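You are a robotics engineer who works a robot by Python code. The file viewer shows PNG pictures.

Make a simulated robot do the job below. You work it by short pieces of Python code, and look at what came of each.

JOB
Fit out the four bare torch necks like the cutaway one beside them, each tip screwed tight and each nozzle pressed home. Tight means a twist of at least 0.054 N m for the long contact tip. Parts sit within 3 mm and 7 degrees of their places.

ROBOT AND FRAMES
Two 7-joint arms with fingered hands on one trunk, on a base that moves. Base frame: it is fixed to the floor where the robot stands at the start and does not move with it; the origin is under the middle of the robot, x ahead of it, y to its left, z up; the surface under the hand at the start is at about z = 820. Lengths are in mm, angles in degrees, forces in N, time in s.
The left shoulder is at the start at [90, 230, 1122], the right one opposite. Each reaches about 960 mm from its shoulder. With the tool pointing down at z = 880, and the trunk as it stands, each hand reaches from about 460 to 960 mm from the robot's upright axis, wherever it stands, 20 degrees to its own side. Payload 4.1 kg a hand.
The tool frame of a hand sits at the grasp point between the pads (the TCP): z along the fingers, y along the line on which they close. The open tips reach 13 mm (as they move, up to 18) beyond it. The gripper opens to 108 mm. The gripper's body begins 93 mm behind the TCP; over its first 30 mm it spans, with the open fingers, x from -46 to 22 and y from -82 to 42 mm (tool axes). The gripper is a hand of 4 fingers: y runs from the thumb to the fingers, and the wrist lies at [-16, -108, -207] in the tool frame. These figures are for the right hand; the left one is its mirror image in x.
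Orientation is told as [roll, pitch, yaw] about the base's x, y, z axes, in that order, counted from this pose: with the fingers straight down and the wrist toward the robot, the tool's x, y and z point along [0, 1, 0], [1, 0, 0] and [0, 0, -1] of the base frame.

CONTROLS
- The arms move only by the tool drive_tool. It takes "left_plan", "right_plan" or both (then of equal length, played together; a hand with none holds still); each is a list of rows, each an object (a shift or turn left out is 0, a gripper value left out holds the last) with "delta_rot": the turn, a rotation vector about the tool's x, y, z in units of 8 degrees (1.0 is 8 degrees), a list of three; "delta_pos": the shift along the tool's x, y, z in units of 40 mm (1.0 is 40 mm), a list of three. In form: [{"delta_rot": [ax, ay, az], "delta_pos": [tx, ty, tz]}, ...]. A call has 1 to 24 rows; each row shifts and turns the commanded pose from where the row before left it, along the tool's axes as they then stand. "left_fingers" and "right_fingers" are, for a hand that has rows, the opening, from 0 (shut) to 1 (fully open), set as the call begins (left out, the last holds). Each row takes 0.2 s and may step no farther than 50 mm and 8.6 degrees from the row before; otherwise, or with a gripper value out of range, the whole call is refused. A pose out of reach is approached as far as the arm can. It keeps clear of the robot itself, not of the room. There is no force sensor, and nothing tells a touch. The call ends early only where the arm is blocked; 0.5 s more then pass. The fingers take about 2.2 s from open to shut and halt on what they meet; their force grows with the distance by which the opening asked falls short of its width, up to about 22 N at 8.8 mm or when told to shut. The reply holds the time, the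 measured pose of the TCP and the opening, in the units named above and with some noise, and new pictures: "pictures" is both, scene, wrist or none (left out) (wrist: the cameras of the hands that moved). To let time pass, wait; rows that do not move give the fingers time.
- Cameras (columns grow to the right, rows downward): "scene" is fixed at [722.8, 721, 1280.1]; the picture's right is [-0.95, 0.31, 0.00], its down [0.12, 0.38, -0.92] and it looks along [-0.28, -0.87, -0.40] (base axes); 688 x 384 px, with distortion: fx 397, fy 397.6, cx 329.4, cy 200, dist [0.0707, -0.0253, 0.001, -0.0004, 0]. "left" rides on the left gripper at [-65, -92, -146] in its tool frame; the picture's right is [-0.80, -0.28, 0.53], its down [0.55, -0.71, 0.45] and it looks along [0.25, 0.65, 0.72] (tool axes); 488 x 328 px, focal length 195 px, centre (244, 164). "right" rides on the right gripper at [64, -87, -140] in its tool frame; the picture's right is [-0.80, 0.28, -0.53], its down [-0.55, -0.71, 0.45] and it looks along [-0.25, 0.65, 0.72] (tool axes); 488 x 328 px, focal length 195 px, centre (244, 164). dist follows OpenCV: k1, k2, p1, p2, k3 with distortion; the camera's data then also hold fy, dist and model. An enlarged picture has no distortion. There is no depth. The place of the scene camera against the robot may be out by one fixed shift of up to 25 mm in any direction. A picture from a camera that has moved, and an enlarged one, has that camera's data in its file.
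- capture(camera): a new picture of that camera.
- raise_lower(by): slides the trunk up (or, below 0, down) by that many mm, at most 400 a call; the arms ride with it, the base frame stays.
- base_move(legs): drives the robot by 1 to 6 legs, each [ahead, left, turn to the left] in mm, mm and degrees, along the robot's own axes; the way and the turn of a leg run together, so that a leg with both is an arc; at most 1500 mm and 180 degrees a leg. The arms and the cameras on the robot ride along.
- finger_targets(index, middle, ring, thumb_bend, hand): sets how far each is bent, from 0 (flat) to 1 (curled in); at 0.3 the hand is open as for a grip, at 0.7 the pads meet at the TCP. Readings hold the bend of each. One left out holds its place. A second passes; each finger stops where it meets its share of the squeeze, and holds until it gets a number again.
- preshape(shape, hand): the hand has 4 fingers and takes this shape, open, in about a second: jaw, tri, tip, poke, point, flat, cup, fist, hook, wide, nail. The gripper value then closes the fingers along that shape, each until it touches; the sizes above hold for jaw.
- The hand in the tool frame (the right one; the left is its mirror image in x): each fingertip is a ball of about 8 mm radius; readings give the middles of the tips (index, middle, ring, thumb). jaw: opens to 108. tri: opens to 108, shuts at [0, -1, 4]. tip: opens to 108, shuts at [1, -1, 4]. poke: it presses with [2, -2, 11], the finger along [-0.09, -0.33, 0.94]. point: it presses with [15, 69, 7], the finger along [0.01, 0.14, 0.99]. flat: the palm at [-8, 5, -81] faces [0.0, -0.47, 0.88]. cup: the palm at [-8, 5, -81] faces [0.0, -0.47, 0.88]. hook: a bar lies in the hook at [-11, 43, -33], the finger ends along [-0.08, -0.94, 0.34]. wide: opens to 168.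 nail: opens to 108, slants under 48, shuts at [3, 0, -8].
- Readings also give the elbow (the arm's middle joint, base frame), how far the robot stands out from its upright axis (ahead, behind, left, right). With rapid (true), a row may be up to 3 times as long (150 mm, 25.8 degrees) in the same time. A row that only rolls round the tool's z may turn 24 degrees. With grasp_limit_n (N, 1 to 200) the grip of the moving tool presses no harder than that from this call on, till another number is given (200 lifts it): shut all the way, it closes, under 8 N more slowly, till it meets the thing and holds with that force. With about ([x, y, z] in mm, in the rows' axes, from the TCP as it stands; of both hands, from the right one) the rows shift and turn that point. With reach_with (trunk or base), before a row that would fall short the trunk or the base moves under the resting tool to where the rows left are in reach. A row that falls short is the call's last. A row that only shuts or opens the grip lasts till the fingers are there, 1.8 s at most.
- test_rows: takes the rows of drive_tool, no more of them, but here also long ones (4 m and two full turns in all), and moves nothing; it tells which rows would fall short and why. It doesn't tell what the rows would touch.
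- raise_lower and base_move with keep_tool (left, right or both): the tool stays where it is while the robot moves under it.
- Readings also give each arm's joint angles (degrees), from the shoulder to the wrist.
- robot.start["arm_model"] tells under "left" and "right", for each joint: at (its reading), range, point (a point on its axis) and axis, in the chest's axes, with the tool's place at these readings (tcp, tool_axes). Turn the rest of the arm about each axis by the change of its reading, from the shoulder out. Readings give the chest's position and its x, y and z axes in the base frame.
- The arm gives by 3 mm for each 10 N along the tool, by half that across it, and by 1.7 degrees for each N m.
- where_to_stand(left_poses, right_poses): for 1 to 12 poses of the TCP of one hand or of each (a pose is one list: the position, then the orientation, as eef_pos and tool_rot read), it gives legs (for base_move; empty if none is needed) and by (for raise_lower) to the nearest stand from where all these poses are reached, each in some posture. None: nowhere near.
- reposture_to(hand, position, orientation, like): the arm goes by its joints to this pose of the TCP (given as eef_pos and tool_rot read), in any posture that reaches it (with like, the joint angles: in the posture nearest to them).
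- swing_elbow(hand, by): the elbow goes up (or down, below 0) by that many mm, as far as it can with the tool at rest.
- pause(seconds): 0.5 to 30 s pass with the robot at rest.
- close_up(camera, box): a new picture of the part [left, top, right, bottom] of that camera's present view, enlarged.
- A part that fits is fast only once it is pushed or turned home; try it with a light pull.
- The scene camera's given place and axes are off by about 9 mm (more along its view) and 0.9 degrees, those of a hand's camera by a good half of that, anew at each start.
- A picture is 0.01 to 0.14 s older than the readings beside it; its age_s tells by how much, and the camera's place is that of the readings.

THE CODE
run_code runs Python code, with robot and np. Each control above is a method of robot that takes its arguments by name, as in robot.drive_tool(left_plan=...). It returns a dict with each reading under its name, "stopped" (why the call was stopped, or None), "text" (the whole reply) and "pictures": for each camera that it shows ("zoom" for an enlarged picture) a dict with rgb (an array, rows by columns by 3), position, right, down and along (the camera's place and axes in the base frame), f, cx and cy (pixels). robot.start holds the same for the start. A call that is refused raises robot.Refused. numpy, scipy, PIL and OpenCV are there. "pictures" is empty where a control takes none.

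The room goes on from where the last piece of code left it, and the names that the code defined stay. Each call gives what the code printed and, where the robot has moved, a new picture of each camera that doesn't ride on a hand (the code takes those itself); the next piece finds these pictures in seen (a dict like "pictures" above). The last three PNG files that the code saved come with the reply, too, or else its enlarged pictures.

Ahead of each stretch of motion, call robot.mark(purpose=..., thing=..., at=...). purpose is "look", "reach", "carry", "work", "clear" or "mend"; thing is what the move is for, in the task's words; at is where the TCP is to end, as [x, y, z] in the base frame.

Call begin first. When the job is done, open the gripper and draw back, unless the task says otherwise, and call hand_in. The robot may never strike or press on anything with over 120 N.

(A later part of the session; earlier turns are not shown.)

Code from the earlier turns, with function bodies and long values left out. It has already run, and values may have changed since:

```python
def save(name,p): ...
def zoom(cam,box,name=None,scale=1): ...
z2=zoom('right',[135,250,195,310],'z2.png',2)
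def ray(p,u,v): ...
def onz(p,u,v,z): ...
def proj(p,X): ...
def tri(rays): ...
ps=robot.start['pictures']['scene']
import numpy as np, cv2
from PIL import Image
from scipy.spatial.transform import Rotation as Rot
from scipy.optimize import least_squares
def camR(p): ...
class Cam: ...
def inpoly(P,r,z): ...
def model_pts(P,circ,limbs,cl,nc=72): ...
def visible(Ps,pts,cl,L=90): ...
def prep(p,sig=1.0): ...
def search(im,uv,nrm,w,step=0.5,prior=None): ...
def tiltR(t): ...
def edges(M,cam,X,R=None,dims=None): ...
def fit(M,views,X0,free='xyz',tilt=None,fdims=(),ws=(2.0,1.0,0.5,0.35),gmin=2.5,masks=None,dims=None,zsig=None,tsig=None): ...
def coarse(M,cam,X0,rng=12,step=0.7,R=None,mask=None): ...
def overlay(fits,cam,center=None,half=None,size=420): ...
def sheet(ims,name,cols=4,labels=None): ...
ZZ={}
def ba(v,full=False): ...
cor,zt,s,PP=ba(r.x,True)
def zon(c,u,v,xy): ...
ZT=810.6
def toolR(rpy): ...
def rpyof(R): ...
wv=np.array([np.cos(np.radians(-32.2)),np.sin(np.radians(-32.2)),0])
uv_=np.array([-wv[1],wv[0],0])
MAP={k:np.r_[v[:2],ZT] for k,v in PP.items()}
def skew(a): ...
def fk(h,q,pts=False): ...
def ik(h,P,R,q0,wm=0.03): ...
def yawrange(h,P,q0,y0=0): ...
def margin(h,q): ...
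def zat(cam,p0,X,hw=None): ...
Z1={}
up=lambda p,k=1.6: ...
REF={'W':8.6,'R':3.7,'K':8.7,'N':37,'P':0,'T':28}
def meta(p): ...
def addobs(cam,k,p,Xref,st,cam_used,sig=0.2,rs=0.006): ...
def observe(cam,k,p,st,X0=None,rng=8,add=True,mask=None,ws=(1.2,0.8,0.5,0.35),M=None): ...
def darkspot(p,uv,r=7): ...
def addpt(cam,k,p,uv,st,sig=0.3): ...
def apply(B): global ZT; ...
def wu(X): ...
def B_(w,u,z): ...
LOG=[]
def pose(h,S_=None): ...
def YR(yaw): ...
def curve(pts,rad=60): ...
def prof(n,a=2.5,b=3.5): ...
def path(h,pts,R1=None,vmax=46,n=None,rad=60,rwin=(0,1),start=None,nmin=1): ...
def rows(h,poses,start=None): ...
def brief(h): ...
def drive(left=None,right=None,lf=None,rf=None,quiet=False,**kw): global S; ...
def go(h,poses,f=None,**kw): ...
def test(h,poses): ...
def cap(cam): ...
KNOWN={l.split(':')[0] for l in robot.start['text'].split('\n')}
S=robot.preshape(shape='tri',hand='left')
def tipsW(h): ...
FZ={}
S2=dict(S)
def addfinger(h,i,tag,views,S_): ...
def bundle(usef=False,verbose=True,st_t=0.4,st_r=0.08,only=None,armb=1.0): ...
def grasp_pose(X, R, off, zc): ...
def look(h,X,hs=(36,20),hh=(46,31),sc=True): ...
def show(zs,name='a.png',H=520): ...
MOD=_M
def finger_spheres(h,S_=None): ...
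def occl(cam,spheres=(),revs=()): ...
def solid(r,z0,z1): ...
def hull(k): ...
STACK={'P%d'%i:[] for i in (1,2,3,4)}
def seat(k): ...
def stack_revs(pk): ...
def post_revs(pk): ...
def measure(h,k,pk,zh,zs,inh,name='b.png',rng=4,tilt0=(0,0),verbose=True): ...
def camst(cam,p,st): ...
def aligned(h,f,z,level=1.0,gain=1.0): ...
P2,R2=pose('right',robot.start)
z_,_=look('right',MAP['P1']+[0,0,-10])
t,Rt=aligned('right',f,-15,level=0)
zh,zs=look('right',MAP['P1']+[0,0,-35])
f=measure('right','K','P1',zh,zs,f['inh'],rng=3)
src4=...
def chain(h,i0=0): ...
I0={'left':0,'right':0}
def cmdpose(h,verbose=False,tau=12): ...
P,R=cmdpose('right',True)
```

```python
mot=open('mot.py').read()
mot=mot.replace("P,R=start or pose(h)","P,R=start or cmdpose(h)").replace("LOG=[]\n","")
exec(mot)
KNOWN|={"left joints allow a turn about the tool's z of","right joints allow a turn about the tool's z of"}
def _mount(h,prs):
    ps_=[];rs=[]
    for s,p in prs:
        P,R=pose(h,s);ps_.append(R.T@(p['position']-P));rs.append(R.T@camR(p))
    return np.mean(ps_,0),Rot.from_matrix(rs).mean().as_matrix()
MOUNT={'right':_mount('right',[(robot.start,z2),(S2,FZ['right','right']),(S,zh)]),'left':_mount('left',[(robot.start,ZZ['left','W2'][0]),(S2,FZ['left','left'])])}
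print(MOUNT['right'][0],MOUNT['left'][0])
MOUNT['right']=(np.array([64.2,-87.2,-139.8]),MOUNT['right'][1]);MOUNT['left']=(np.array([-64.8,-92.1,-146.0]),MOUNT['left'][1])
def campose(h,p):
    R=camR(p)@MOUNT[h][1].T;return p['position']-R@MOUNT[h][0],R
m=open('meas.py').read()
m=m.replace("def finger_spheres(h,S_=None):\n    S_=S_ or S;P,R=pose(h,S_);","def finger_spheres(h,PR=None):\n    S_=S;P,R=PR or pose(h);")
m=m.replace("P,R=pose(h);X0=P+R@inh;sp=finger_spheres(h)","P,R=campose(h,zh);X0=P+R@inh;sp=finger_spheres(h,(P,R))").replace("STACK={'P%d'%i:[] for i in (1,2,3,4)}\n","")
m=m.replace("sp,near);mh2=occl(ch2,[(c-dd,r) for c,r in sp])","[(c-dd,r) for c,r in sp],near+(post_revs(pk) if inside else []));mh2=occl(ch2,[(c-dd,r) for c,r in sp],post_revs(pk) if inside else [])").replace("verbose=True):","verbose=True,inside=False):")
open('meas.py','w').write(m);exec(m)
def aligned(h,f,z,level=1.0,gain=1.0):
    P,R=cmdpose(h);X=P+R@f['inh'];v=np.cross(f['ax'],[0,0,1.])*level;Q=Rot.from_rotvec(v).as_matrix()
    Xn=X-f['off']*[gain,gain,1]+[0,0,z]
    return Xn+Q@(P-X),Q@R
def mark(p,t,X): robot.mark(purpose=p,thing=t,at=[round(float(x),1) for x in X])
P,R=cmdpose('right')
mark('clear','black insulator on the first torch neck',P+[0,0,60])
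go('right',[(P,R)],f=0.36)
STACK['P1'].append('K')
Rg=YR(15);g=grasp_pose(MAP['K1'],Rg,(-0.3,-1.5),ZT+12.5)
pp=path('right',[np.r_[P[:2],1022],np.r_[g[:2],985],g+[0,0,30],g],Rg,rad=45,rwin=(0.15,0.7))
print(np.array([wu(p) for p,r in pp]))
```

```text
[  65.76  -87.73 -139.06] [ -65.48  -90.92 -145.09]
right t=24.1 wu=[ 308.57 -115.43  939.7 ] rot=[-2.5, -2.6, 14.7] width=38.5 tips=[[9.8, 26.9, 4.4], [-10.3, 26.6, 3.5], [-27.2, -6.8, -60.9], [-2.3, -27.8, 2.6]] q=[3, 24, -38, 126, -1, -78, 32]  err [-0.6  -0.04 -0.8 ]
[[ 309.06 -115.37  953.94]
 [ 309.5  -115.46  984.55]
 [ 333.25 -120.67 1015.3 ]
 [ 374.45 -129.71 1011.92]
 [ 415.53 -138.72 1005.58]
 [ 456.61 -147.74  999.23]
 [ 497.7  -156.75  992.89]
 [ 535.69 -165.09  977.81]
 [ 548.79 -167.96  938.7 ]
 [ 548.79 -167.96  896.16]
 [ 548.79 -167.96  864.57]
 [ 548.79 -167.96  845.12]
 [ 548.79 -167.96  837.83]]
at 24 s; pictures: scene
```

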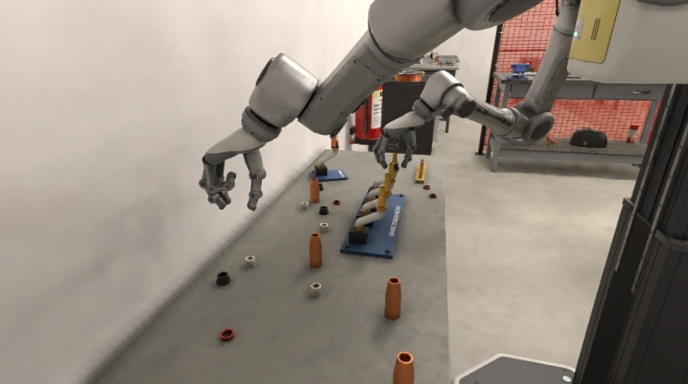

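```python
def reach(h,k,yaw,off,zc,thing,via=None,top=1035,f=None,vmax=46,R=None,zmid=985,**kw):
    P,R0_=cmdpose(h);Rg=YR(yaw) if R is None else R;g=grasp_pose(MAP[k],Rg,off,zc)
    pts=[np.r_[P[:2],top]] if top else []
    pts+=(via or [np.r_[g[:2],zmid]])+[g+[0,0,30],g]
    mark('reach',thing,g)
    pp=path(h,pts,Rg,rad=45,rwin=(0.15 if top else 0,0.75),vmax=vmax)
    go(h,pp,f=f,**kw);return g
def check_grasp(h,k,name='b.png',scene=True):
    hh={'N':(70,47)}.get(k[0],(46,31))
    zh,zs=look(h,MAP[k]+[0,0,{'N':36}.get(k[0],8)],hh=hh,hs=(57,32) if (k[0]=='N' or MAP[k]@uv_>200) else (36,20))
    P,R=campose(h,zh);c=Cam(zh,cor[h]);M=MOD[k[0]];mk=occl(c,finger_spheres(h,(P,R)))
    f1=observe(h,k,zh,'%s_%d'%(h,len(LOG)),rng=5,add=True,mask=mk)
    print('part in tool',R.T@(f1['X']-P),'rms',round(f1['rms'],2),f1['n'],'vs map',wu(f1['X']-MAP[k]))
    o=overlay([f1],c,half={'N':55}.get(k[0],36),size=520)
    Image.fromarray(np.hstack([o,cv2.resize(zs['rgb'],None,fx=520/382,fy=520/382,interpolation=cv2.INTER_CUBIC)[:520]])).save(name)
    return R.T@(f1['X']-P)
reach('right','K1',15,(-0.3,-1.5),ZT+12.5,'black insulator')
it=check_grasp('right','K1')
z=zat('scene',ps,MAP['P1']+[0,0,-25],hw=(30,17));show([z])
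c=Cam(z,cor['scene']);ff=fit(MOD['K'],[c],MAP['P1']+[0,0,-45.6],free='z',ws=(0.8,0.5,0.3),masks=[occl(c,(),post_revs('P2')+post_revs('P1')[:1])]);print(ff['X']-MAP['P1'])
```

```text
right t=27.2 wu=[ 549.95 -169.4   839.7 ] rot=[-0.1, -0.1, 15.2] width=38.6 tips=[[9.8, 26.9, 4.4], [-10.3, 26.6, 3.5], [-27.6, -7.6, -59.8], [-2.3, -27.8, 2.6]] q=[30, 19, -29, 69, 22, -51, 15]  err [ 1.16 -1.44  1.87]
part in tool [ 1.04 -3.03 17.22] rms 0.08 [208] vs map [-2.14 -0.08  0.98]
[  0.    0.  -45.2]
at 27 s; pictures: scene, b.png, a.png
```

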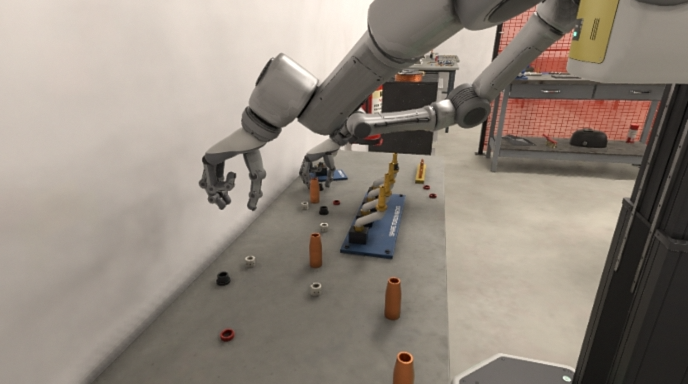

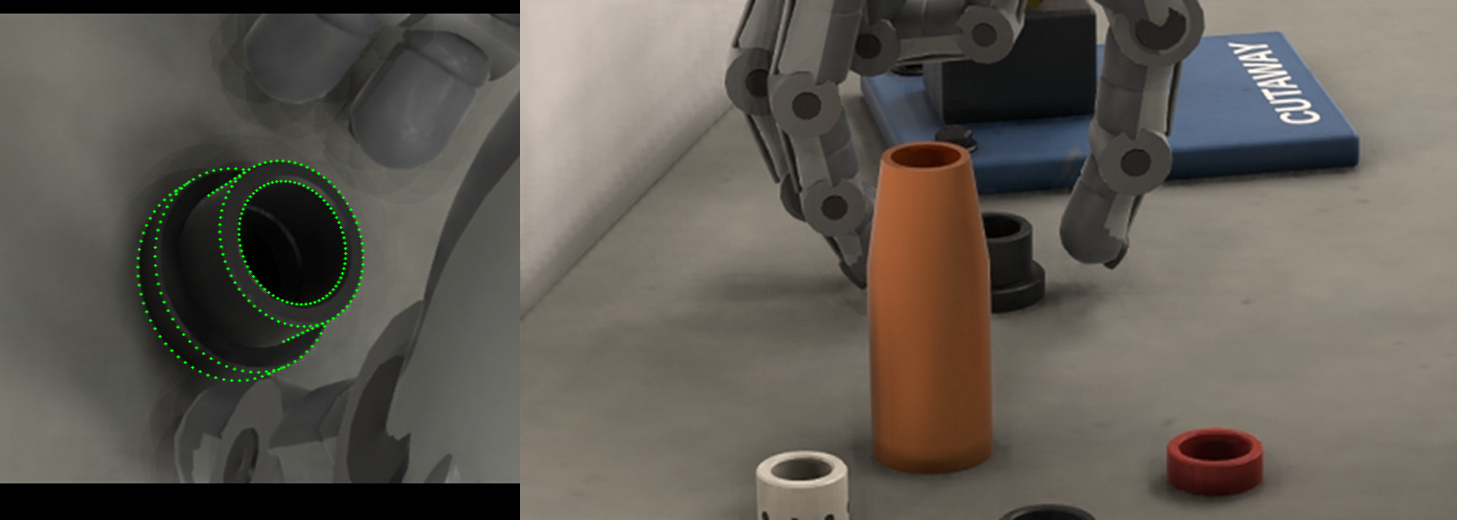

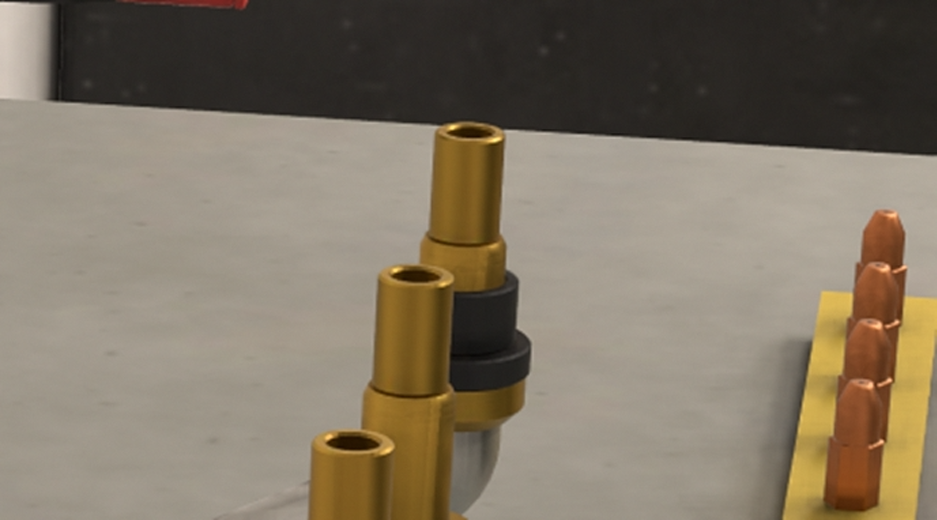

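```python
NAME={'K':'black insulator','R':'red ring','W':'white diffuser','T':'contact tip','N':'nozzle'}
ORD={'P1':'first','P2':'second','P3':'third','P4':'fourth'}
def grip(h,n=10):
    go(h,[cmdpose(h)],f=0,grasp_limit_n=n)
def carry(h,k,pk,inh,yaw,gap=6,top=1018,via=None,R=None,vmax=46):
    P,R0_=cmdpose(h);Rg=YR(yaw) if R is None else R
    t=MAP[pk]+[0,0,gap]-Rg@inh
    mark('carry','%s onto the %s torch neck'%(NAME[k],ORD[pk]),t+[0,0,seat(k)-gap])
    go(h,path(h,(via or [np.r_[P[:2],max(top,t[2]+20)]])+[t+[0,0,24],t],Rg,rad=60,rwin=(0.1,0.8),vmax=vmax))
def see(h,k,pk,inh,dz=0,**kw):
    global zh,zs
    near=MAP[pk]@uv_>40
    zh,zs=look(h,MAP[pk]+[0,0,dz+{'N':25}.get(k,0)],hh={'N':(70,47)}.get(k,(46,31)),hs=(57,32) if k=='N' else (36,20))
    return measure(h,k,pk,zh,zs,np.array(inh,float),**kw)
grip('right')
carry('right','K','P2',np.array([0.6,-3,15.5]),15)
f=see('right','K','P2',[0.6,-3,15.5])
```

```text
right t=29.1 wu=[ 549.82 -169.37  839.7 ] rot=[-0.1, -0.1, 15.2] width=13.5 tips=[[9.5, 14.7, 5.2], [-9.1, 12.3, 4.4], [-27.0, -6.8, -65.3], [-0.1, -16.9, 3.2]] q=[30, 19, -29, 69, 22, -51, 15]  err [ 0.79 -1.26  1.49]
right t=32.2 wu=[308.83 -26.51 992.9 ] rot=[-0.1, 0.0, 15.1] width=13.6 tips=[[9.5, 14.7, 5.2], [-9.2, 11.6, 3.0], [-28.1, -4.0, -71.5], [-0.3, -15.8, 3.3]] q=[14, 16, -45, 127, -1, -94, 38]  err [-0.07 -1.69 -0.42]
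 neck in hand cam [(array([-0.44,  0.17,  0.  ]), 180, 0.08)]
 part-post (w,u,z) [2.71 0.8  4.76] axis lean deg (w,u) [1.7  2.23] rms 0.14 [112, 123] in hand [ 0.83 -0.81 17.4 ] gap [0.07 0.07] scene post [0.16 0.1  0.1 ] single [3.08 1.   4.46]
at 32 s; pictures: scene, b.png
```

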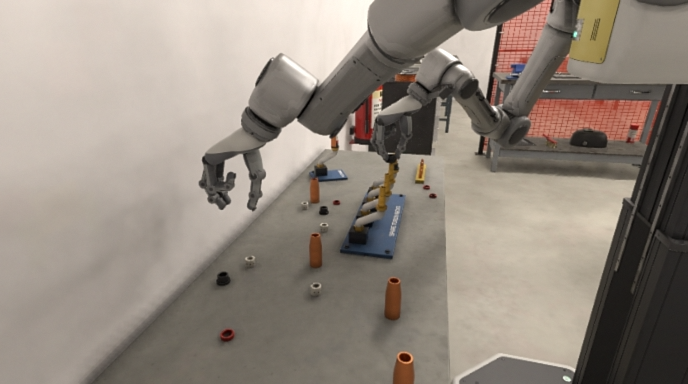

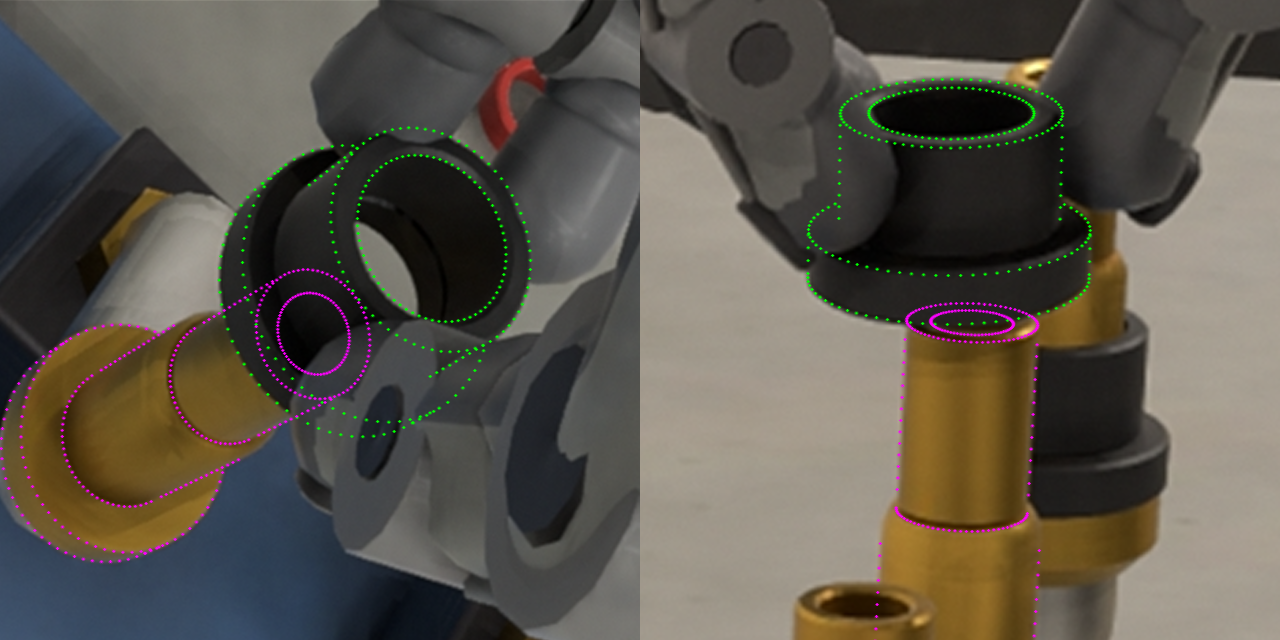

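```python
m=open('meas.py').read().replace("f['off']=f['X']-MAP[pk]","f['off']=f['X']-MAP[pk]-0.15*wv");open('meas.py','w').write(m);exec(m)
def enter(h,f,z1,z2,level=1.0,v=5):
    t,Rt=aligned(h,f,z1,level=level)
    a=path(h,[t],Rt,vmax=4,nmin=2)
    b=path(h,[t+[0,0,z2-z1]],Rt,vmax=v,start=a[-1])
    go(h,a+b)
enter('right',f,2,-12)
f=see('right','K','P2',f['inh'],dz=-10,rng=2,inside=True)
```

```text
right t=34.1 wu=[305.27 -27.81 975.9 ] rot=[1.6, -2.2, 14.9] width=13.4 tips=[[9.9, 13.4, 3.8], [-9.2, 11.6, 3.0], [-28.1, -4.0, -71.5], [-0.5, -16.8, 3.2]] q=[11, 17, -45, 126, -2, -88, 38]  err [-0.32 -1.23 -0.51]
 neck in hand cam [(array([-0.74,  0.34,  0.  ]), 135, 0.07)]
 part-post (w,u,z) [ -1.93   0.21 -11.67] axis lean deg (w,u) [ 0.79 -0.81] rms 0.12 [109, 106] in hand [ 1.39 -2.1  15.98] gap [0.22 0.22] scene post [ 0.2   0.13 -0.01] single [ -0.4   -0.11 -13.25]
at 34 s; pictures: scene, b.png
```

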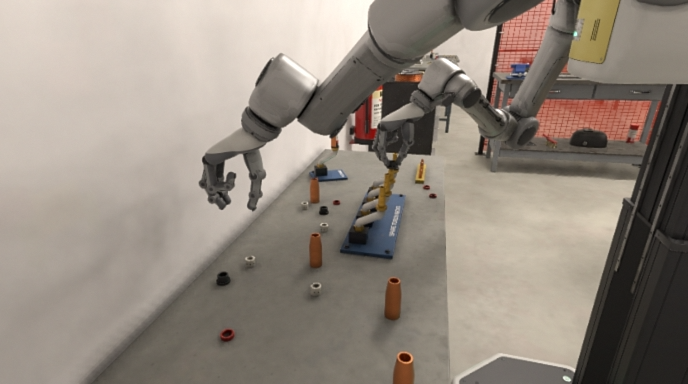

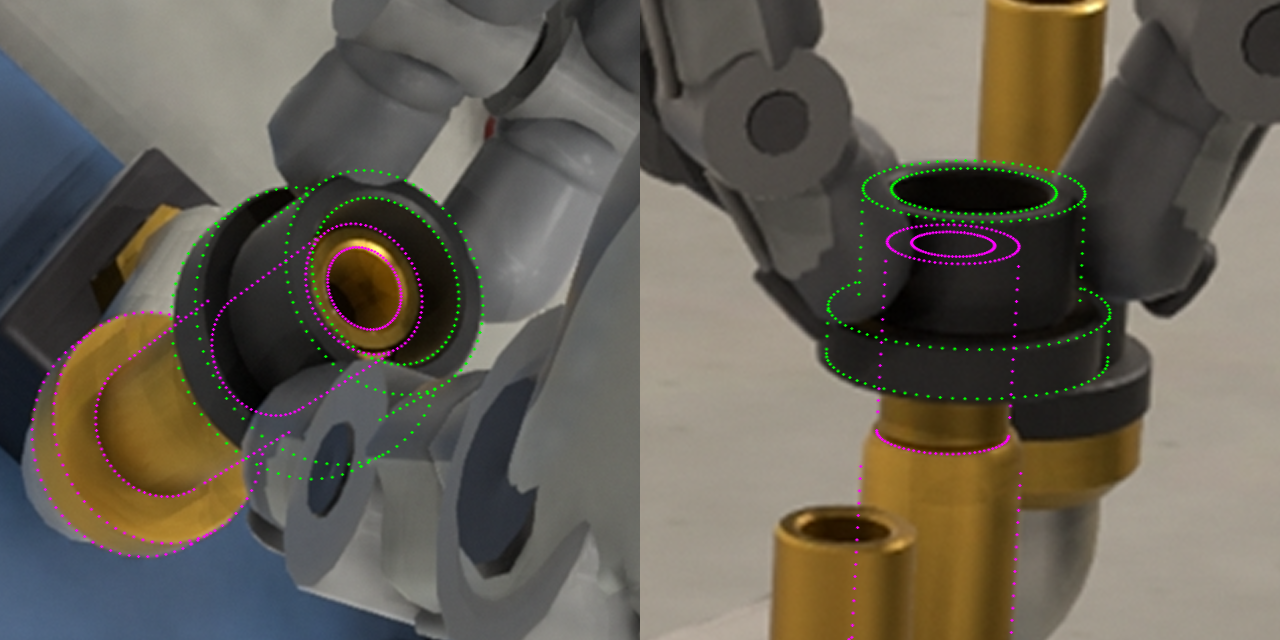

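```python
f['off']=f['off']+0.7*wv
t,Rt=aligned('right',f,-15,level=0)
go('right',path('right',[t,t-[0,0,30.3]],Rt,vmax=8,rad=2))
zh,zs=look('right',MAP['P2']+[0,0,-35]);show([zh,zs])
```

```text
right t=36.0 wu=[307.09 -27.13 941.9 ] rot=[1.5, -2.3, 14.9] width=14.6 tips=[[9.6, 13.4, 5.6], [-10.7, 12.0, 3.0], [-28.1, -4.0, -71.5], [0.7, -16.2, 3.0]] q=[8, 18, -46, 122, -4, -82, 38]  err [ 0.27 -0.15 -0.75]
at 36 s; pictures: scene, a.png
```

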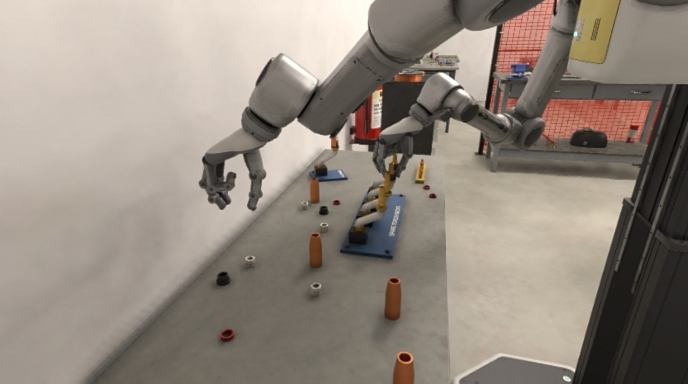

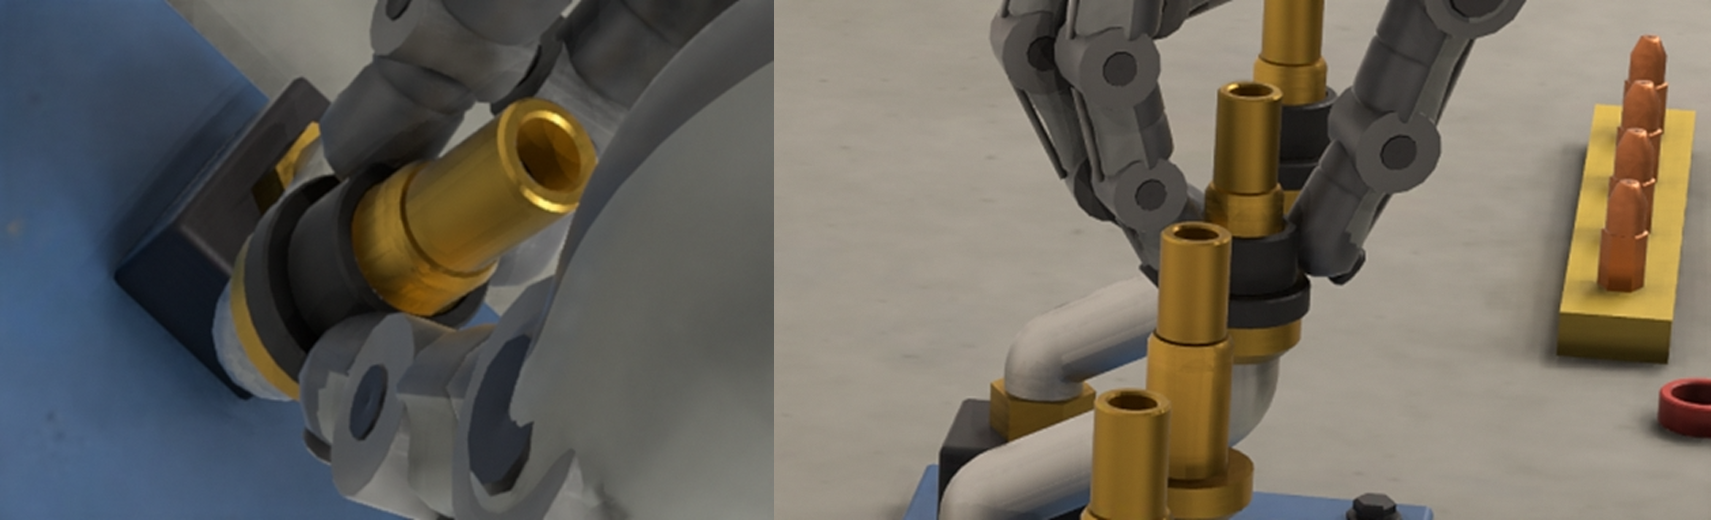

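```python
def release(h,k,pk,f=0.36):
    P,R=cmdpose(h);mark('clear','%s on the %s torch neck'%(NAME[k],ORD[pk]),P+[0,0,60])
    go(h,[(P,R)],f=f);STACK[pk].append(k)
release('right','K','P2')
reach('right','K2',20,(0.2,-1.5),ZT+12.0,'black insulator')
it=check_grasp('right','K2')
```

```text
right t=37.4 wu=[306.12 -27.27 940.3 ] rot=[1.6, -2.2, 14.9] width=38.8 tips=[[9.5, 26.7, 5.2], [-10.1, 28.0, 3.3], [-26.6, -7.5, -59.8], [-1.5, -28.3, 3.0]] q=[8, 18, -46, 122, -4, -81, 38]  err [-0.78 -0.28 -2.19]
right t=40.2 wu=[486.13   7.03 837.6 ] rot=[0.1, -0.1, 20.1] width=39.3 tips=[[9.5, 26.7, 5.2], [-9.6, 27.0, 4.6], [-27.0, -8.3, -60.5], [-1.5, -28.3, 3.0]] q=[30, 11, -45, 75, 9, -55, 33]  err [0.51 2.95 0.27]
part in tool [-3.25 -4.07 16.31] rms 0.09 [207] vs map [-0.63 -0.02  0.51]
at 40 s; pictures: scene, b.png
```

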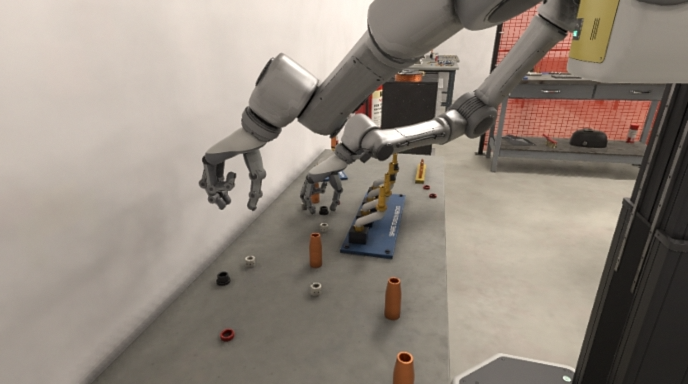

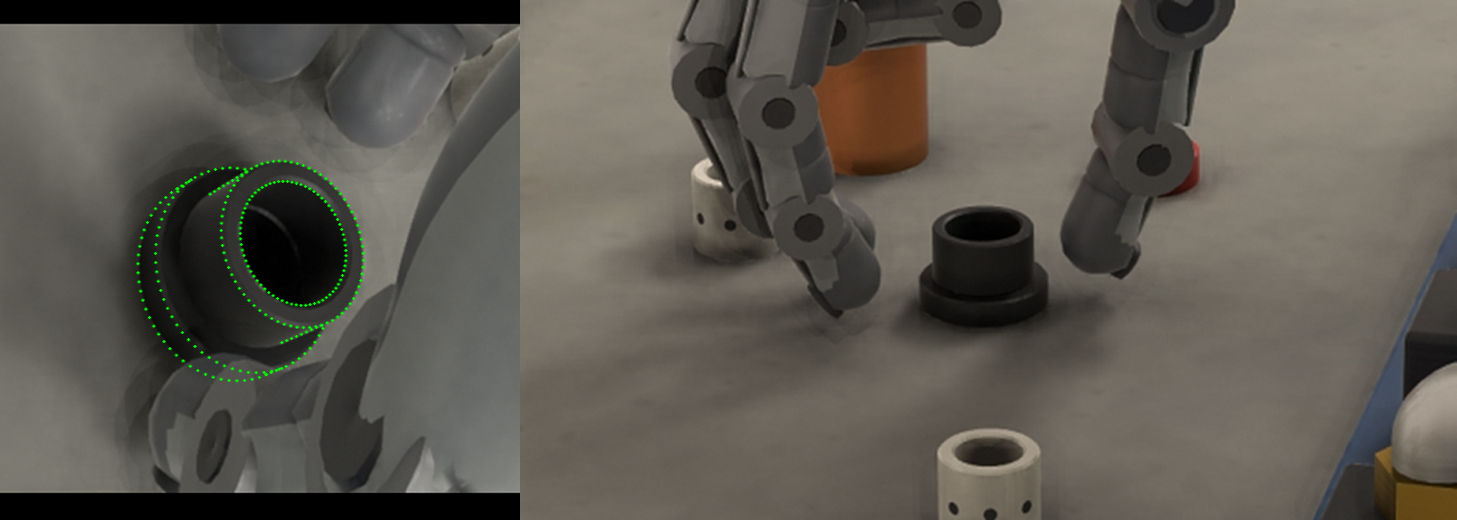

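```python
P,R=cmdpose('right',True);print(wu(P),rpyof(R));print(P+np.array(S['right_fingertips'])@R.T)
def cmd_true(h):
    """commanded pose from test_rows' fingertip report (nothing moves)"""
    T=np.array(S[h+'_fingertips']);A=[];Bv=[]
    for d in ([0,0,0],[0.31,0.27,-0.43],[-3.11,2.23,-3.37],[3.17,-2.19,-3.29],[2.71,3.05,-0.61],[-2.83,-2.57,-0.79]):
        r=robot.test_rows(**{h+'_plan':[{'delta_pos':d}]})
        kk=[k for k in r if 'fingertips' in k]
        if kk and 'every row is in reach' in r['text']: A.append(T+np.array(d)*40);Bv.append(np.array(r[kk[0]]))
    A=np.vstack(A);Bv=np.vstack(Bv);Rr=Rot.align_vectors(Bv-Bv.mean(0),A-A.mean(0))[0].as_matrix();P=Bv.mean(0)-Rr@A.mean(0)
    return P,Rr,np.abs(Bv-(A@Rr.T+P)).max(),len(A)
Pt,Rt,e,n=cmd_true('right');print(wu(Pt),rpyof(Rt),e,n)
print('cam-derived',wu(campose('right',zh)[0]) , 'reading',wu(pose('right')[0]))
Pt,Rt,e,n=cmd_true('left');print(wu(Pt),rpyof(Rt),e,n,wu(pose('left')[0]))
```

```text
[[ 1.75  0.91  0.08 -0.05 -0.   -0.28]
 [ 0.88  0.17 -0.65  0.19  0.13  0.12]
 [ 1.05  0.27 -0.25  0.19  0.13  0.12]
 [-1.74 -0.14 -0.71 -0.06 -0.    0.22]
 [-2.25  0.88 -0.45  0.23  0.08 -0.24]
 [-0.66  2.16  0.88  0.23  0.08 -0.24]
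 [-0.06  0.56  2.85  0.1   0.01 -0.14]
 [-0.62  0.69 -0.55  0.16  0.2  -0.24]
 [ 0.77 -0.81  1.42 -0.01 -0.01  0.14]
 [ 0.63 -0.78  1.42 -0.01 -0.01  0.14]
 [ 0.08 -1.39  0.1  -0.05  0.04  0.08]
 [-0.27 -1.2  -0.12 -0.05  0.06 -0.09]
 [ 0.31 -0.31 -0.49 -0.18 -0.01 -0.1 ]
 [-0.67 -0.45 -2.09 -0.05  0.06 -0.09]
 [ 0.52  2.65  0.16  0.06 -0.1   0.08]]
[485.61   4.38 837.44] [  0.02  -0.01 -12.18]
[[ 441.36 -251.41  832.25]
 [ 437.62 -270.14  832.84]
 [ 399.42 -279.72  897.93]
 [ 385.27 -250.56  834.43]]
[485.79   3.67 837.3 ] [  0.05  -0.06 -12.14] 1.150344090012652 24
cam-derived [306.29 -25.97 942.11] reading [486.13   7.03 837.6 ]
[ 540.22  374.86 1000.17] [ -0.09  -0.04 -32.13] 0.8587902896570085 24 [ 539.41  377.86 1001.4 ]
at 40 s; pictures: scene
```

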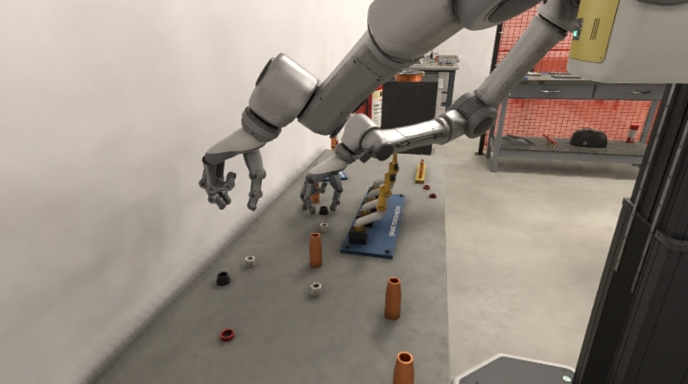

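```python
def nudge(h,it,off,zt=None):
    P,R=cmdpose(h);d=np.array([it[0]-off[0],it[1]-off[1],0 if zt is None else it[2]-zt])
    go(h,path(h,[P+R@d],R,vmax=4,nmin=1))
print(S['right_elbow'],wu(S['right_elbow']))
nudge('right',it,(0.0,-2.0))
it=check_grasp('right','K2')
```

```text
[-36.0, -253.7, 1063.8] [ 104.73 -233.86 1063.8 ]
right t=40.8 wu=[486.61   3.43 837.5 ] rot=[0.1, -0.1, 20.1] width=39.3 tips=[[9.5, 26.7, 5.2], [-9.6, 27.0, 4.6], [-27.0, -8.3, -60.5], [-1.5, -28.3, 3.0]] q=[29, 11, -45, 76, 9, -55, 33]  err [1.84 2.81 0.06]
part in tool [ 0.43 -2.47 16.14] rms 0.08 [223] vs map [-1.21 -0.7   0.17]
at 41 s; pictures: scene, b.png
```

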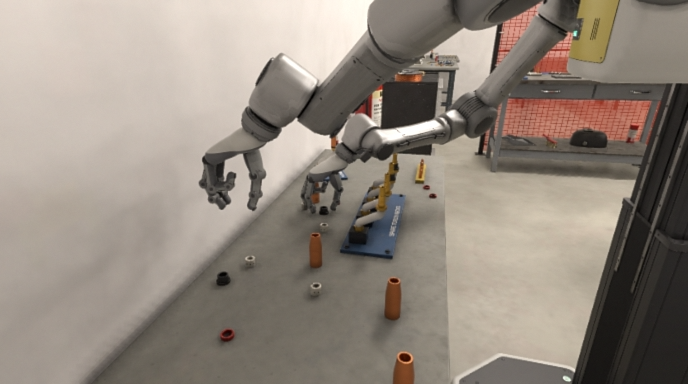

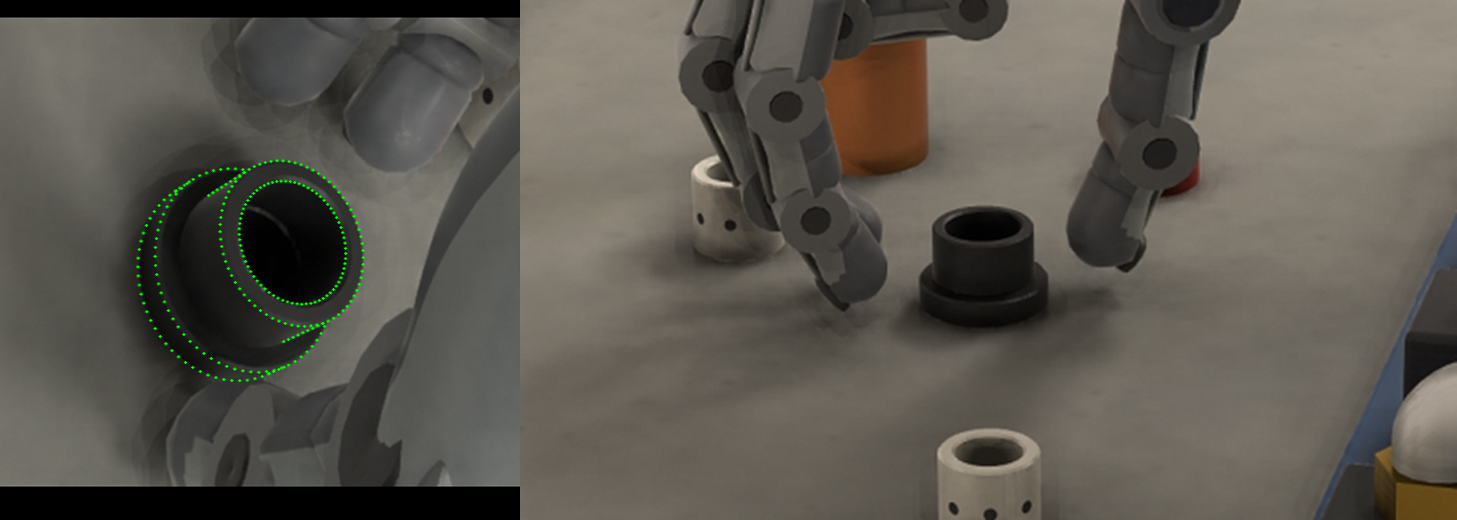

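```python
grip('right')
carry('right','K','P3',np.array([0.8,-2,16.0]),20)
f=see('right','K','P3',[0.8,-2,16.0])
```

```text
right t=42.3 wu=[486.75   3.4  837.6 ] rot=[0.1, -0.1, 20.1] width=16.5 tips=[[8.3, 14.5, 4.1], [-9.4, 13.5, 3.9], [-27.3, -8.2, -60.8], [-1.5, -18.8, 2.9]] q=[29, 11, -45, 76, 9, -55, 33]  err [1.97 2.49 0.12]
right t=45.0 wu=[305.81  63.29 993.2 ] rot=[-0.2, 0.1, 19.9] width=12.6 tips=[[10.0, 13.1, 4.7], [-9.9, 11.0, 3.9], [-26.6, -4.3, -71.8], [-1.1, -17.8, 2.9]] q=[23, 13, -56, 120, 0, -94, 46]  err [-1.64 -1.72 -0.61]
 neck in hand cam [(array([-0.09, -1.24,  0.  ]), 173, 0.08)]
 part-post (w,u,z) [-4.08  0.32  5.54] axis lean deg (w,u) [3.57 0.04] rms 0.13 [134, 116] in hand [ 1.8  -3.49 15.92] gap [0.37 0.37] scene post [0.1  0.06 0.01] single [-2.75  0.29  4.85]
at 45 s; pictures: scene, b.png
```

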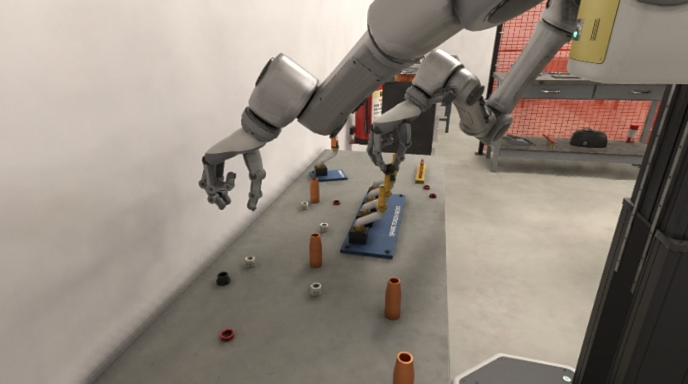

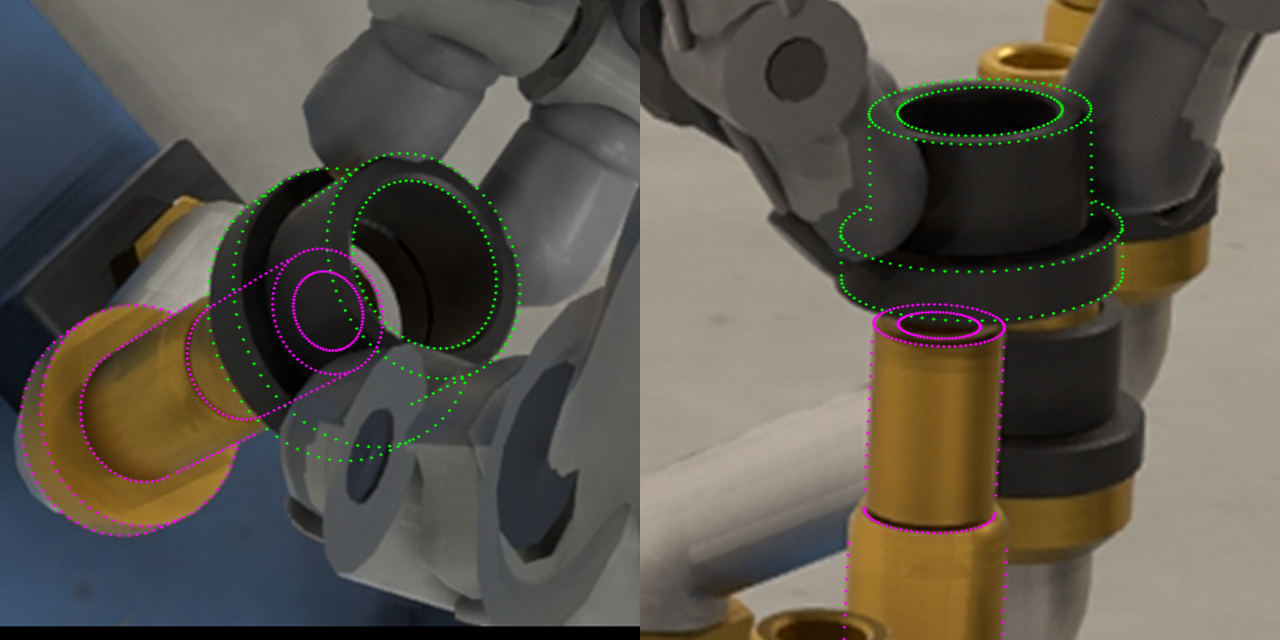

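```python
import glob
fs=sorted(glob.glob('*zoom*'));print(len(fs),fs[-5:]);im=Image.open(fs[-1]);print(im.info)
```

```text
0 []
Traceback (most recent call last):
  File "code44", line 3, in <module>
    fs=sorted(glob.glob('*zoom*'));print(len(fs),fs[-5:]);im=Image.open(fs[-1]);print(im.info)
                                                                        ~~^^^^
IndexError: list index out of range
at 45 s; pictures: none, as the robot has not moved
```

```python
MK=dict(dims=dict(rf=14.0,ro=11.0,ri=8.2,hf=5.1,h=17.4,e=0.15),prof=lambda d:[(d['ri'],0),(d['rf']-d['e'],d['e']),(d['rf'],0.6),(d['rf'],d['hf']-0.6),(d['rf']-d['e'],d['hf']-d['e']),(d['ro'],d['hf']),(d['ro'],d['h']-0.6),(d['ro']-d['e'],d['h']-d['e']),(d['ri'],d['h'])],circ=[1,4,7,8],limbs=[(2,3,4),(5,6,10)])
def ringM(ro,ri,h,n,inner): return dict(dims=dict(ro=ro,ri=ri,h=h,e=0.15),prof=lambda d:[(d['ri'],0.1),(d['ro']-d['e'],d['e']),(d['ro'],0.6),(d['ro'],d['h']-0.6),(d['ro']-d['e'],d['h']-d['e']),(d['ri'],d['h'])],circ=[1,4,5]+([0] if inner else []),limbs=[(2,3,n)])
MW=ringM(10,6.75,17.2,14,False);MR=ringM(11,8.2,7.4,6,True)
print(MOD['K']['dims'],MOD['W']['dims'],MOD['R']['dims'])
pl=cap('left');ims=[]
for M,k,vs in ((MK,'K4',[camst('right',FZ['right','right'],'right2')]),(MK,'K3',[camst('scene',ZZ['scene','K3'][0],'')]),(MK,'K3',[camst('left',zat('left',pl,MAP['K3']+[0,0,8]),'')]),(MW,'W3',[camst('left',zat('left',pl,MAP['W3']+[0,0,8]),'')]),(MW,'W4',[camst('scene',ZZ['scene','W4'][0],'')]),(MW,'W1',[camst('right',ZZ['right','W1'][0],'right0')]),(MR,'R2',[camst('left',zat('left',pl,MAP['R2']+[0,0,4]),'')]),(MR,'R2',[camst('scene',ZZ['scene','R2'][0],'')]),(MR,'R4',[camst('right',Z1['right','R4'],'right1')])):
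    uv,s=coarse(M,vs[0],MAP[k],rng=4,step=0.4)
    f_=fit(M,vs,vs[0].onz(*uv,ZT),free='xy',fdims=tuple(M['dims']),ws=(0.8,0.5,0.35,0.3),gmin=1.5)
    f2=fit(M,vs,f_['X'],free='xyt',ws=(0.5,0.35,0.3),gmin=1.5)
    f3=fit(MOD[k[0]],vs,f_['X'],free='xyt',ws=(0.5,0.35,0.3),gmin=1.5)
    print(k,{a:round(float(b),2) for a,b in f_['dims'].items()},round(f_['rms'],2),'tilt new',f2['tilt'],'old',f3['tilt'])
    ims.append(overlay([f_],vs[0],size=400,half=18))
sheet(ims,'a.png',5)
```

```text
{'rf': np.float64(13.900780908093859), 'ro': np.float64(10.907547062920367), 'ri': np.float64(8.117244325894225), 'hf': np.float64(5.07327770368389), 'h': np.float64(17.24914419252523)} {'ro': np.float64(9.943624299220424), 'ri': np.float64(6.717019679677471), 'h': np.float64(17.147678638451552)} {'ro': np.float64(10.907547062920367), 'ri': np.float64(8.167977102931065), 'h': np.float64(7.356252670341641)}
K4 {'rf': 14.04, 'ro': 11.1, 'ri': 8.22, 'hf': 4.79, 'h': 17.01, 'e': 0.11} 0.11 tilt new [ 0.06 -0.69] old [-0.19 -0.61]
K3 {'rf': 13.92, 'ro': 10.97, 'ri': 8.14, 'hf': 4.9, 'h': 17.19, 'e': -0.0} 0.11 tilt new [-0.66 -0.22] old [-0.46 -0.12]
K3 {'rf': 14.1, 'ro': 11.15, 'ri': 8.31, 'hf': 4.89, 'h': 17.17, 'e': 0.14} 0.1 tilt new [ 0.3 -0.5] old [ 0.19 -0.68]
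W3 {'ro': 10.01, 'ri': 6.78, 'h': 16.84, 'e': -0.02} 0.09 tilt new [-1.33 -2.55] old [-0.32 -0.34]
W4 {'ro': 9.96, 'ri': 6.78, 'h': 17.17, 'e': 0.03} 0.1 tilt new [-0.25  0.06] old [-0.23  0.05]
W1 {'ro': 9.92, 'ri': 6.77, 'h': 16.77, 'e': -0.05} 0.11 tilt new [-0.21 -0.2 ] old [ 0.34 -0.49]
R2 {'ro': 11.03, 'ri': 8.28, 'h': 6.93, 'e': 0.01} 0.06 tilt new [ 0.98 -1.26] old [ 0.96 -1.38]
R2 {'ro': 10.95, 'ri': 8.25, 'h': 7.14, 'e': -0.0} 0.08 tilt new [-0.63 -0.12] old [-0.35 -0.09]
R4 {'ro': 10.95, 'ri': 8.29, 'h': 6.74, 'e': -0.02} 0.09 tilt new [ 0.7  -1.66] old [ 0.75 -1.89]
at 45 s; pictures: a.png
```

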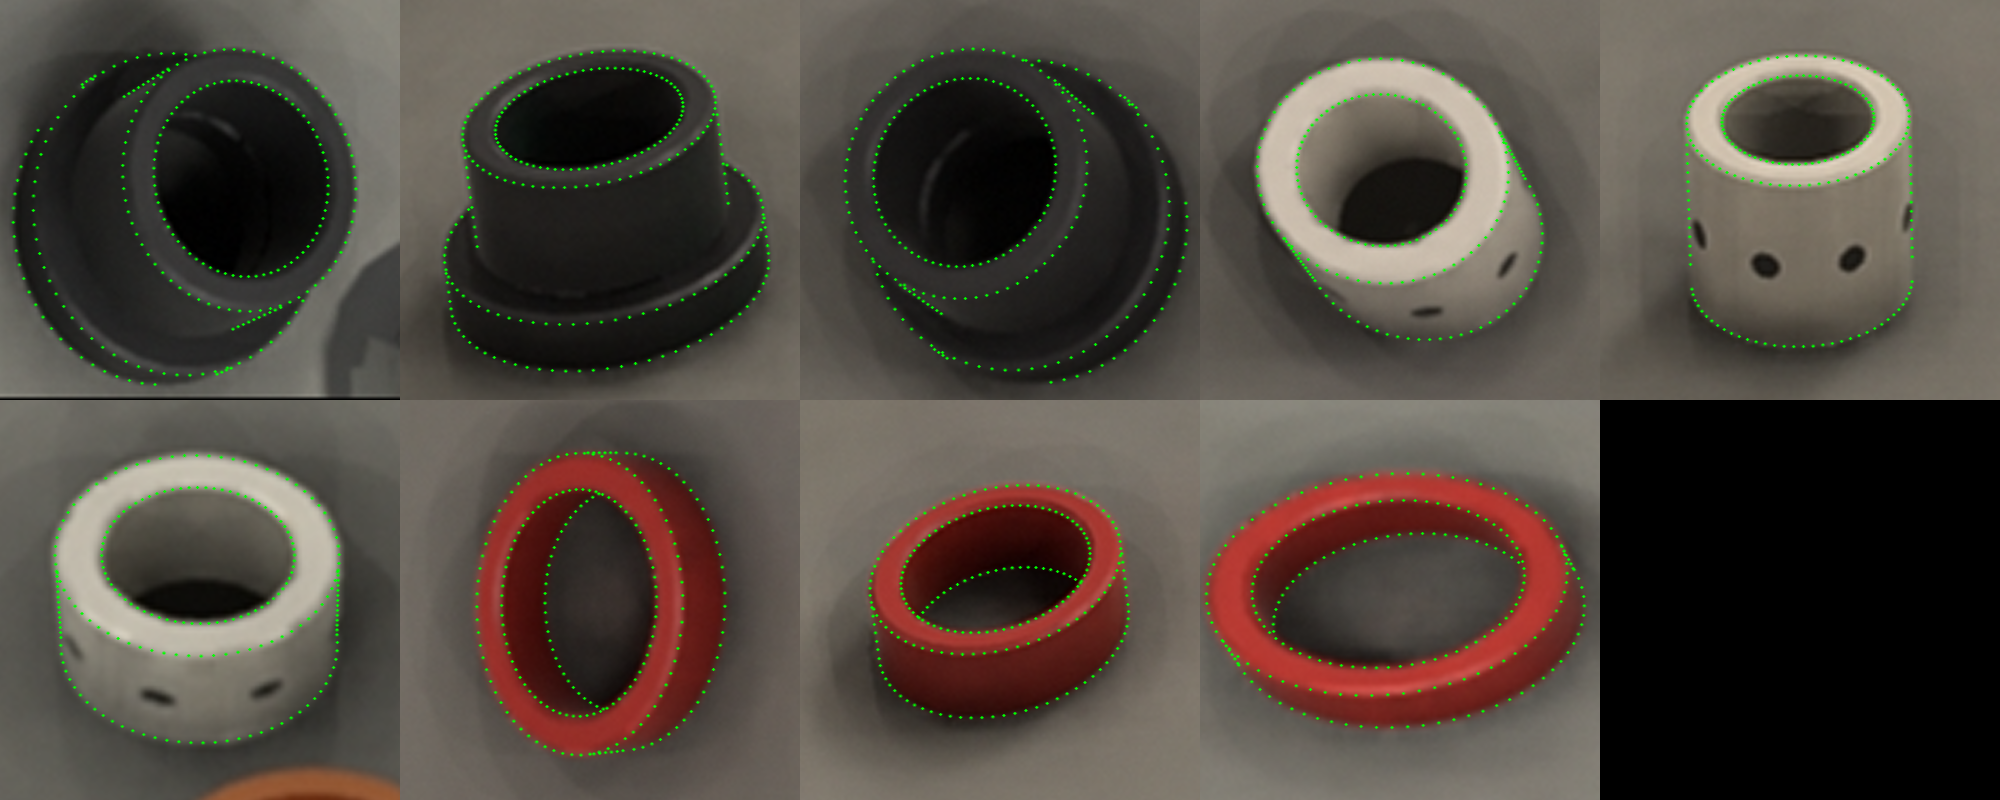

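```python
MK['dims']=dict(rf=14.0,ro=11.0,ri=8.22,hf=4.95,h=17.05,e=0.06);MW['dims']=dict(ro=9.98,ri=6.77,h=16.95,e=0.0);MR['dims']=dict(ro=11.0,ri=8.27,h=7.0,e=0.0)
MOD['K']=MK;MOD['W']=MW;MOD['R']=MR;REF.update(K=8.5,W=8.5,R=3.5)
src5=r'''
def seat(k): return {'K':-45.4,'R':-28.4,'W':-19.9,'T':0,'N':-40.4}[k]
HIST=[]
def measure(h,k,pk,zh,zs,inh,name='b.png',rng=4,tilt0=(0,0),verbose=True,inside=False,rs=2.5):
    P,R=campose(h,zh);X0=P+R@inh;sp=finger_spheres(h,(P,R));M=MOD[k];zr={'K':8.5,'W':8.5,'R':3.5,'T':10,'N':30}[k]
    ch=Cam(zh,cor[h]);cs=Cam(zs,cor['scene']);tilt0=np.array(tilt0,float)
    mh=occl(ch,sp,post_revs(pk)[:1] if inside else [])
    uv,s=coarse(M,ch,X0,rng=rng,step=0.4,mask=mh,R=tiltR(tilt0));o,d=ch.ray(*uv);X1=o+d*np.linalg.norm(X0-o)
    f1=fit(M,[ch],X1,free='xyzt',ws=(1.2,0.8,0.5,0.35,0.3),masks=[mh],zsig=0.5,tilt=tilt0,tsig=1.0,gmin=1.8)
    held=[(hull(k),f1['X'],tiltR(f1['tilt']))];fs=[];dl=[];wt=[]
    for kk in ['P']+STACK[pk]:
        Xk=MAP[pk]+[0,0,0 if kk=='P' else seat(kk)]
        oth=[(hull(j),MAP[pk]+[0,0,seat(j)],np.eye(3)) for j in STACK[pk] if j!=kk]
        if kk!='P': oth+=post_revs(pk)[:1]
        if kk not in ('P','K','W'): continue
        m=occl(ch,sp,held+oth)
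        try: ff=fit(MOD[kk],[ch],Xk+(dl[0] if dl else 0),free='xy',ws=(2.2,1.2,0.8,0.5,0.35) if not dl else (1.2,0.8,0.5,0.35),masks=[m])
        except Exception as e: continue
        ff['col']=(255,0,255);fs.append(ff);dl.append(ff['X']-Xk);wt.append(ff['n'][0])
    dd=np.average(dl,0,np.array(wt)+1e-3)
    if verbose: print(' neck in hand cam',[(wu(a)[:2],b,round(f['rms'],2)) for a,b,f in zip(dl,wt,fs)])
    ch2=Cam(zh,cor[h]);ch2.o=ch2.o-dd
    near=[r for q in STACK if int(q[1])>int(pk[1]) for r in post_revs(q)]
    ms=occl(cs,[(c-dd,r) for c,r in sp],near+(post_revs(pk)[:1] if inside else []))
    Xa=f1['X']-dd;a1=tiltR(f1['tilt'])[:,2]
    uv,s=coarse(M,cs,Xa,rng=rs,step=0.25,mask=ms,R=tiltR(f1['tilt']));o,d=cs.ray(*uv);Xb=o+d*np.linalg.norm(Xa-o)
    cs.fix=1
    f2=fit(M,[cs],Xb,free='xzt',ws=(1.0,0.7,0.5,0.4),masks=[ms],tilt=f1['tilt'],tsig=0.7,gmin=1.8);a2=tiltR(f2['tilt'])[:,2]
    C,e=tri([cs.ray(*cs.proj(f2['X']+a2*zr)),ch2.ray(*ch2.proj(Xa+a1*zr))])
    v=C-cs.o;sr=np.cross(v,[0,0,1.]);sr/=np.linalg.norm(sr)
    ax=a1+sr*((a2-a1)@sr)*0.6;ax/=np.linalg.norm(ax)
    C=C+sr*((f2['X']+a2*zr-C)@sr)
    f=dict(X=C-ax*zr,ax=ax,dd=dd,f1=f1,f2=f2,tilt=np.degrees([-ax[1],ax[0]]))
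    fp=fit(MOD['P'],[cs],MAP[pk],free='xz',ws=(0.6,0.35),masks=[occl(cs,sp,near+stack_revs(pk)+[(hull(k),f['X'],np.eye(3))])]);fp['col']=(255,0,255)
    c=(f['X']+MAP[pk])/2+[0,0,{'N':25,'T':5}.get(k,-2)];hf={'N':62,'T':36}.get(k,32)
    sheet([overlay([f1]+fs,ch,center=c+dd,half=hf,size=640),overlay([f2,fp],cs,center=c,half=hf,size=640)],name)
    f['inh']=R.T@(f1['X']-P);f['off']=f['X']-MAP[pk]-0.13*wv;f['axh']=R.T@a1
    HIST.append((h,k,pk,zh,zs,f))
    if verbose: print(' part-post (w,u,z)',wu(f['off']),'lean',np.degrees(wu(ax)[:2]),'hand',np.degrees(wu(a1)[:2]),'scene',np.degrees(wu(a2)[:2]),'rms',round(f1['rms'],2),round(f2['rms'],2),f1['n'],f2['n'],'\n in hand',f['inh'],'gap',np.round(e,2),'scene post',wu(fp['X']-MAP[pk]),'single',wu(Xa-MAP[pk]))
    return f
'''
open('meas2.py','w').write(src5);exec(src5)
f=measure('right','K','P3',zh,zs,np.array([1.8,-3.4,15.9]))
```

```text
neck in hand cam [(array([-0.09, -1.24]), 173, 0.08)]
 part-post (w,u,z) [-3.27  0.28  5.13] lean [ 2.92 -0.08] hand [ 2.94 -0.08] scene [ 3.17 -2.64] rms 0.09 0.14 [138] [108] 
 in hand [ 1.38 -2.7  16.88] gap [0.13 0.13] scene post [0.1  0.06 0.01] single [-3.04  0.19  4.58]
at 45 s; pictures: b.png
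```

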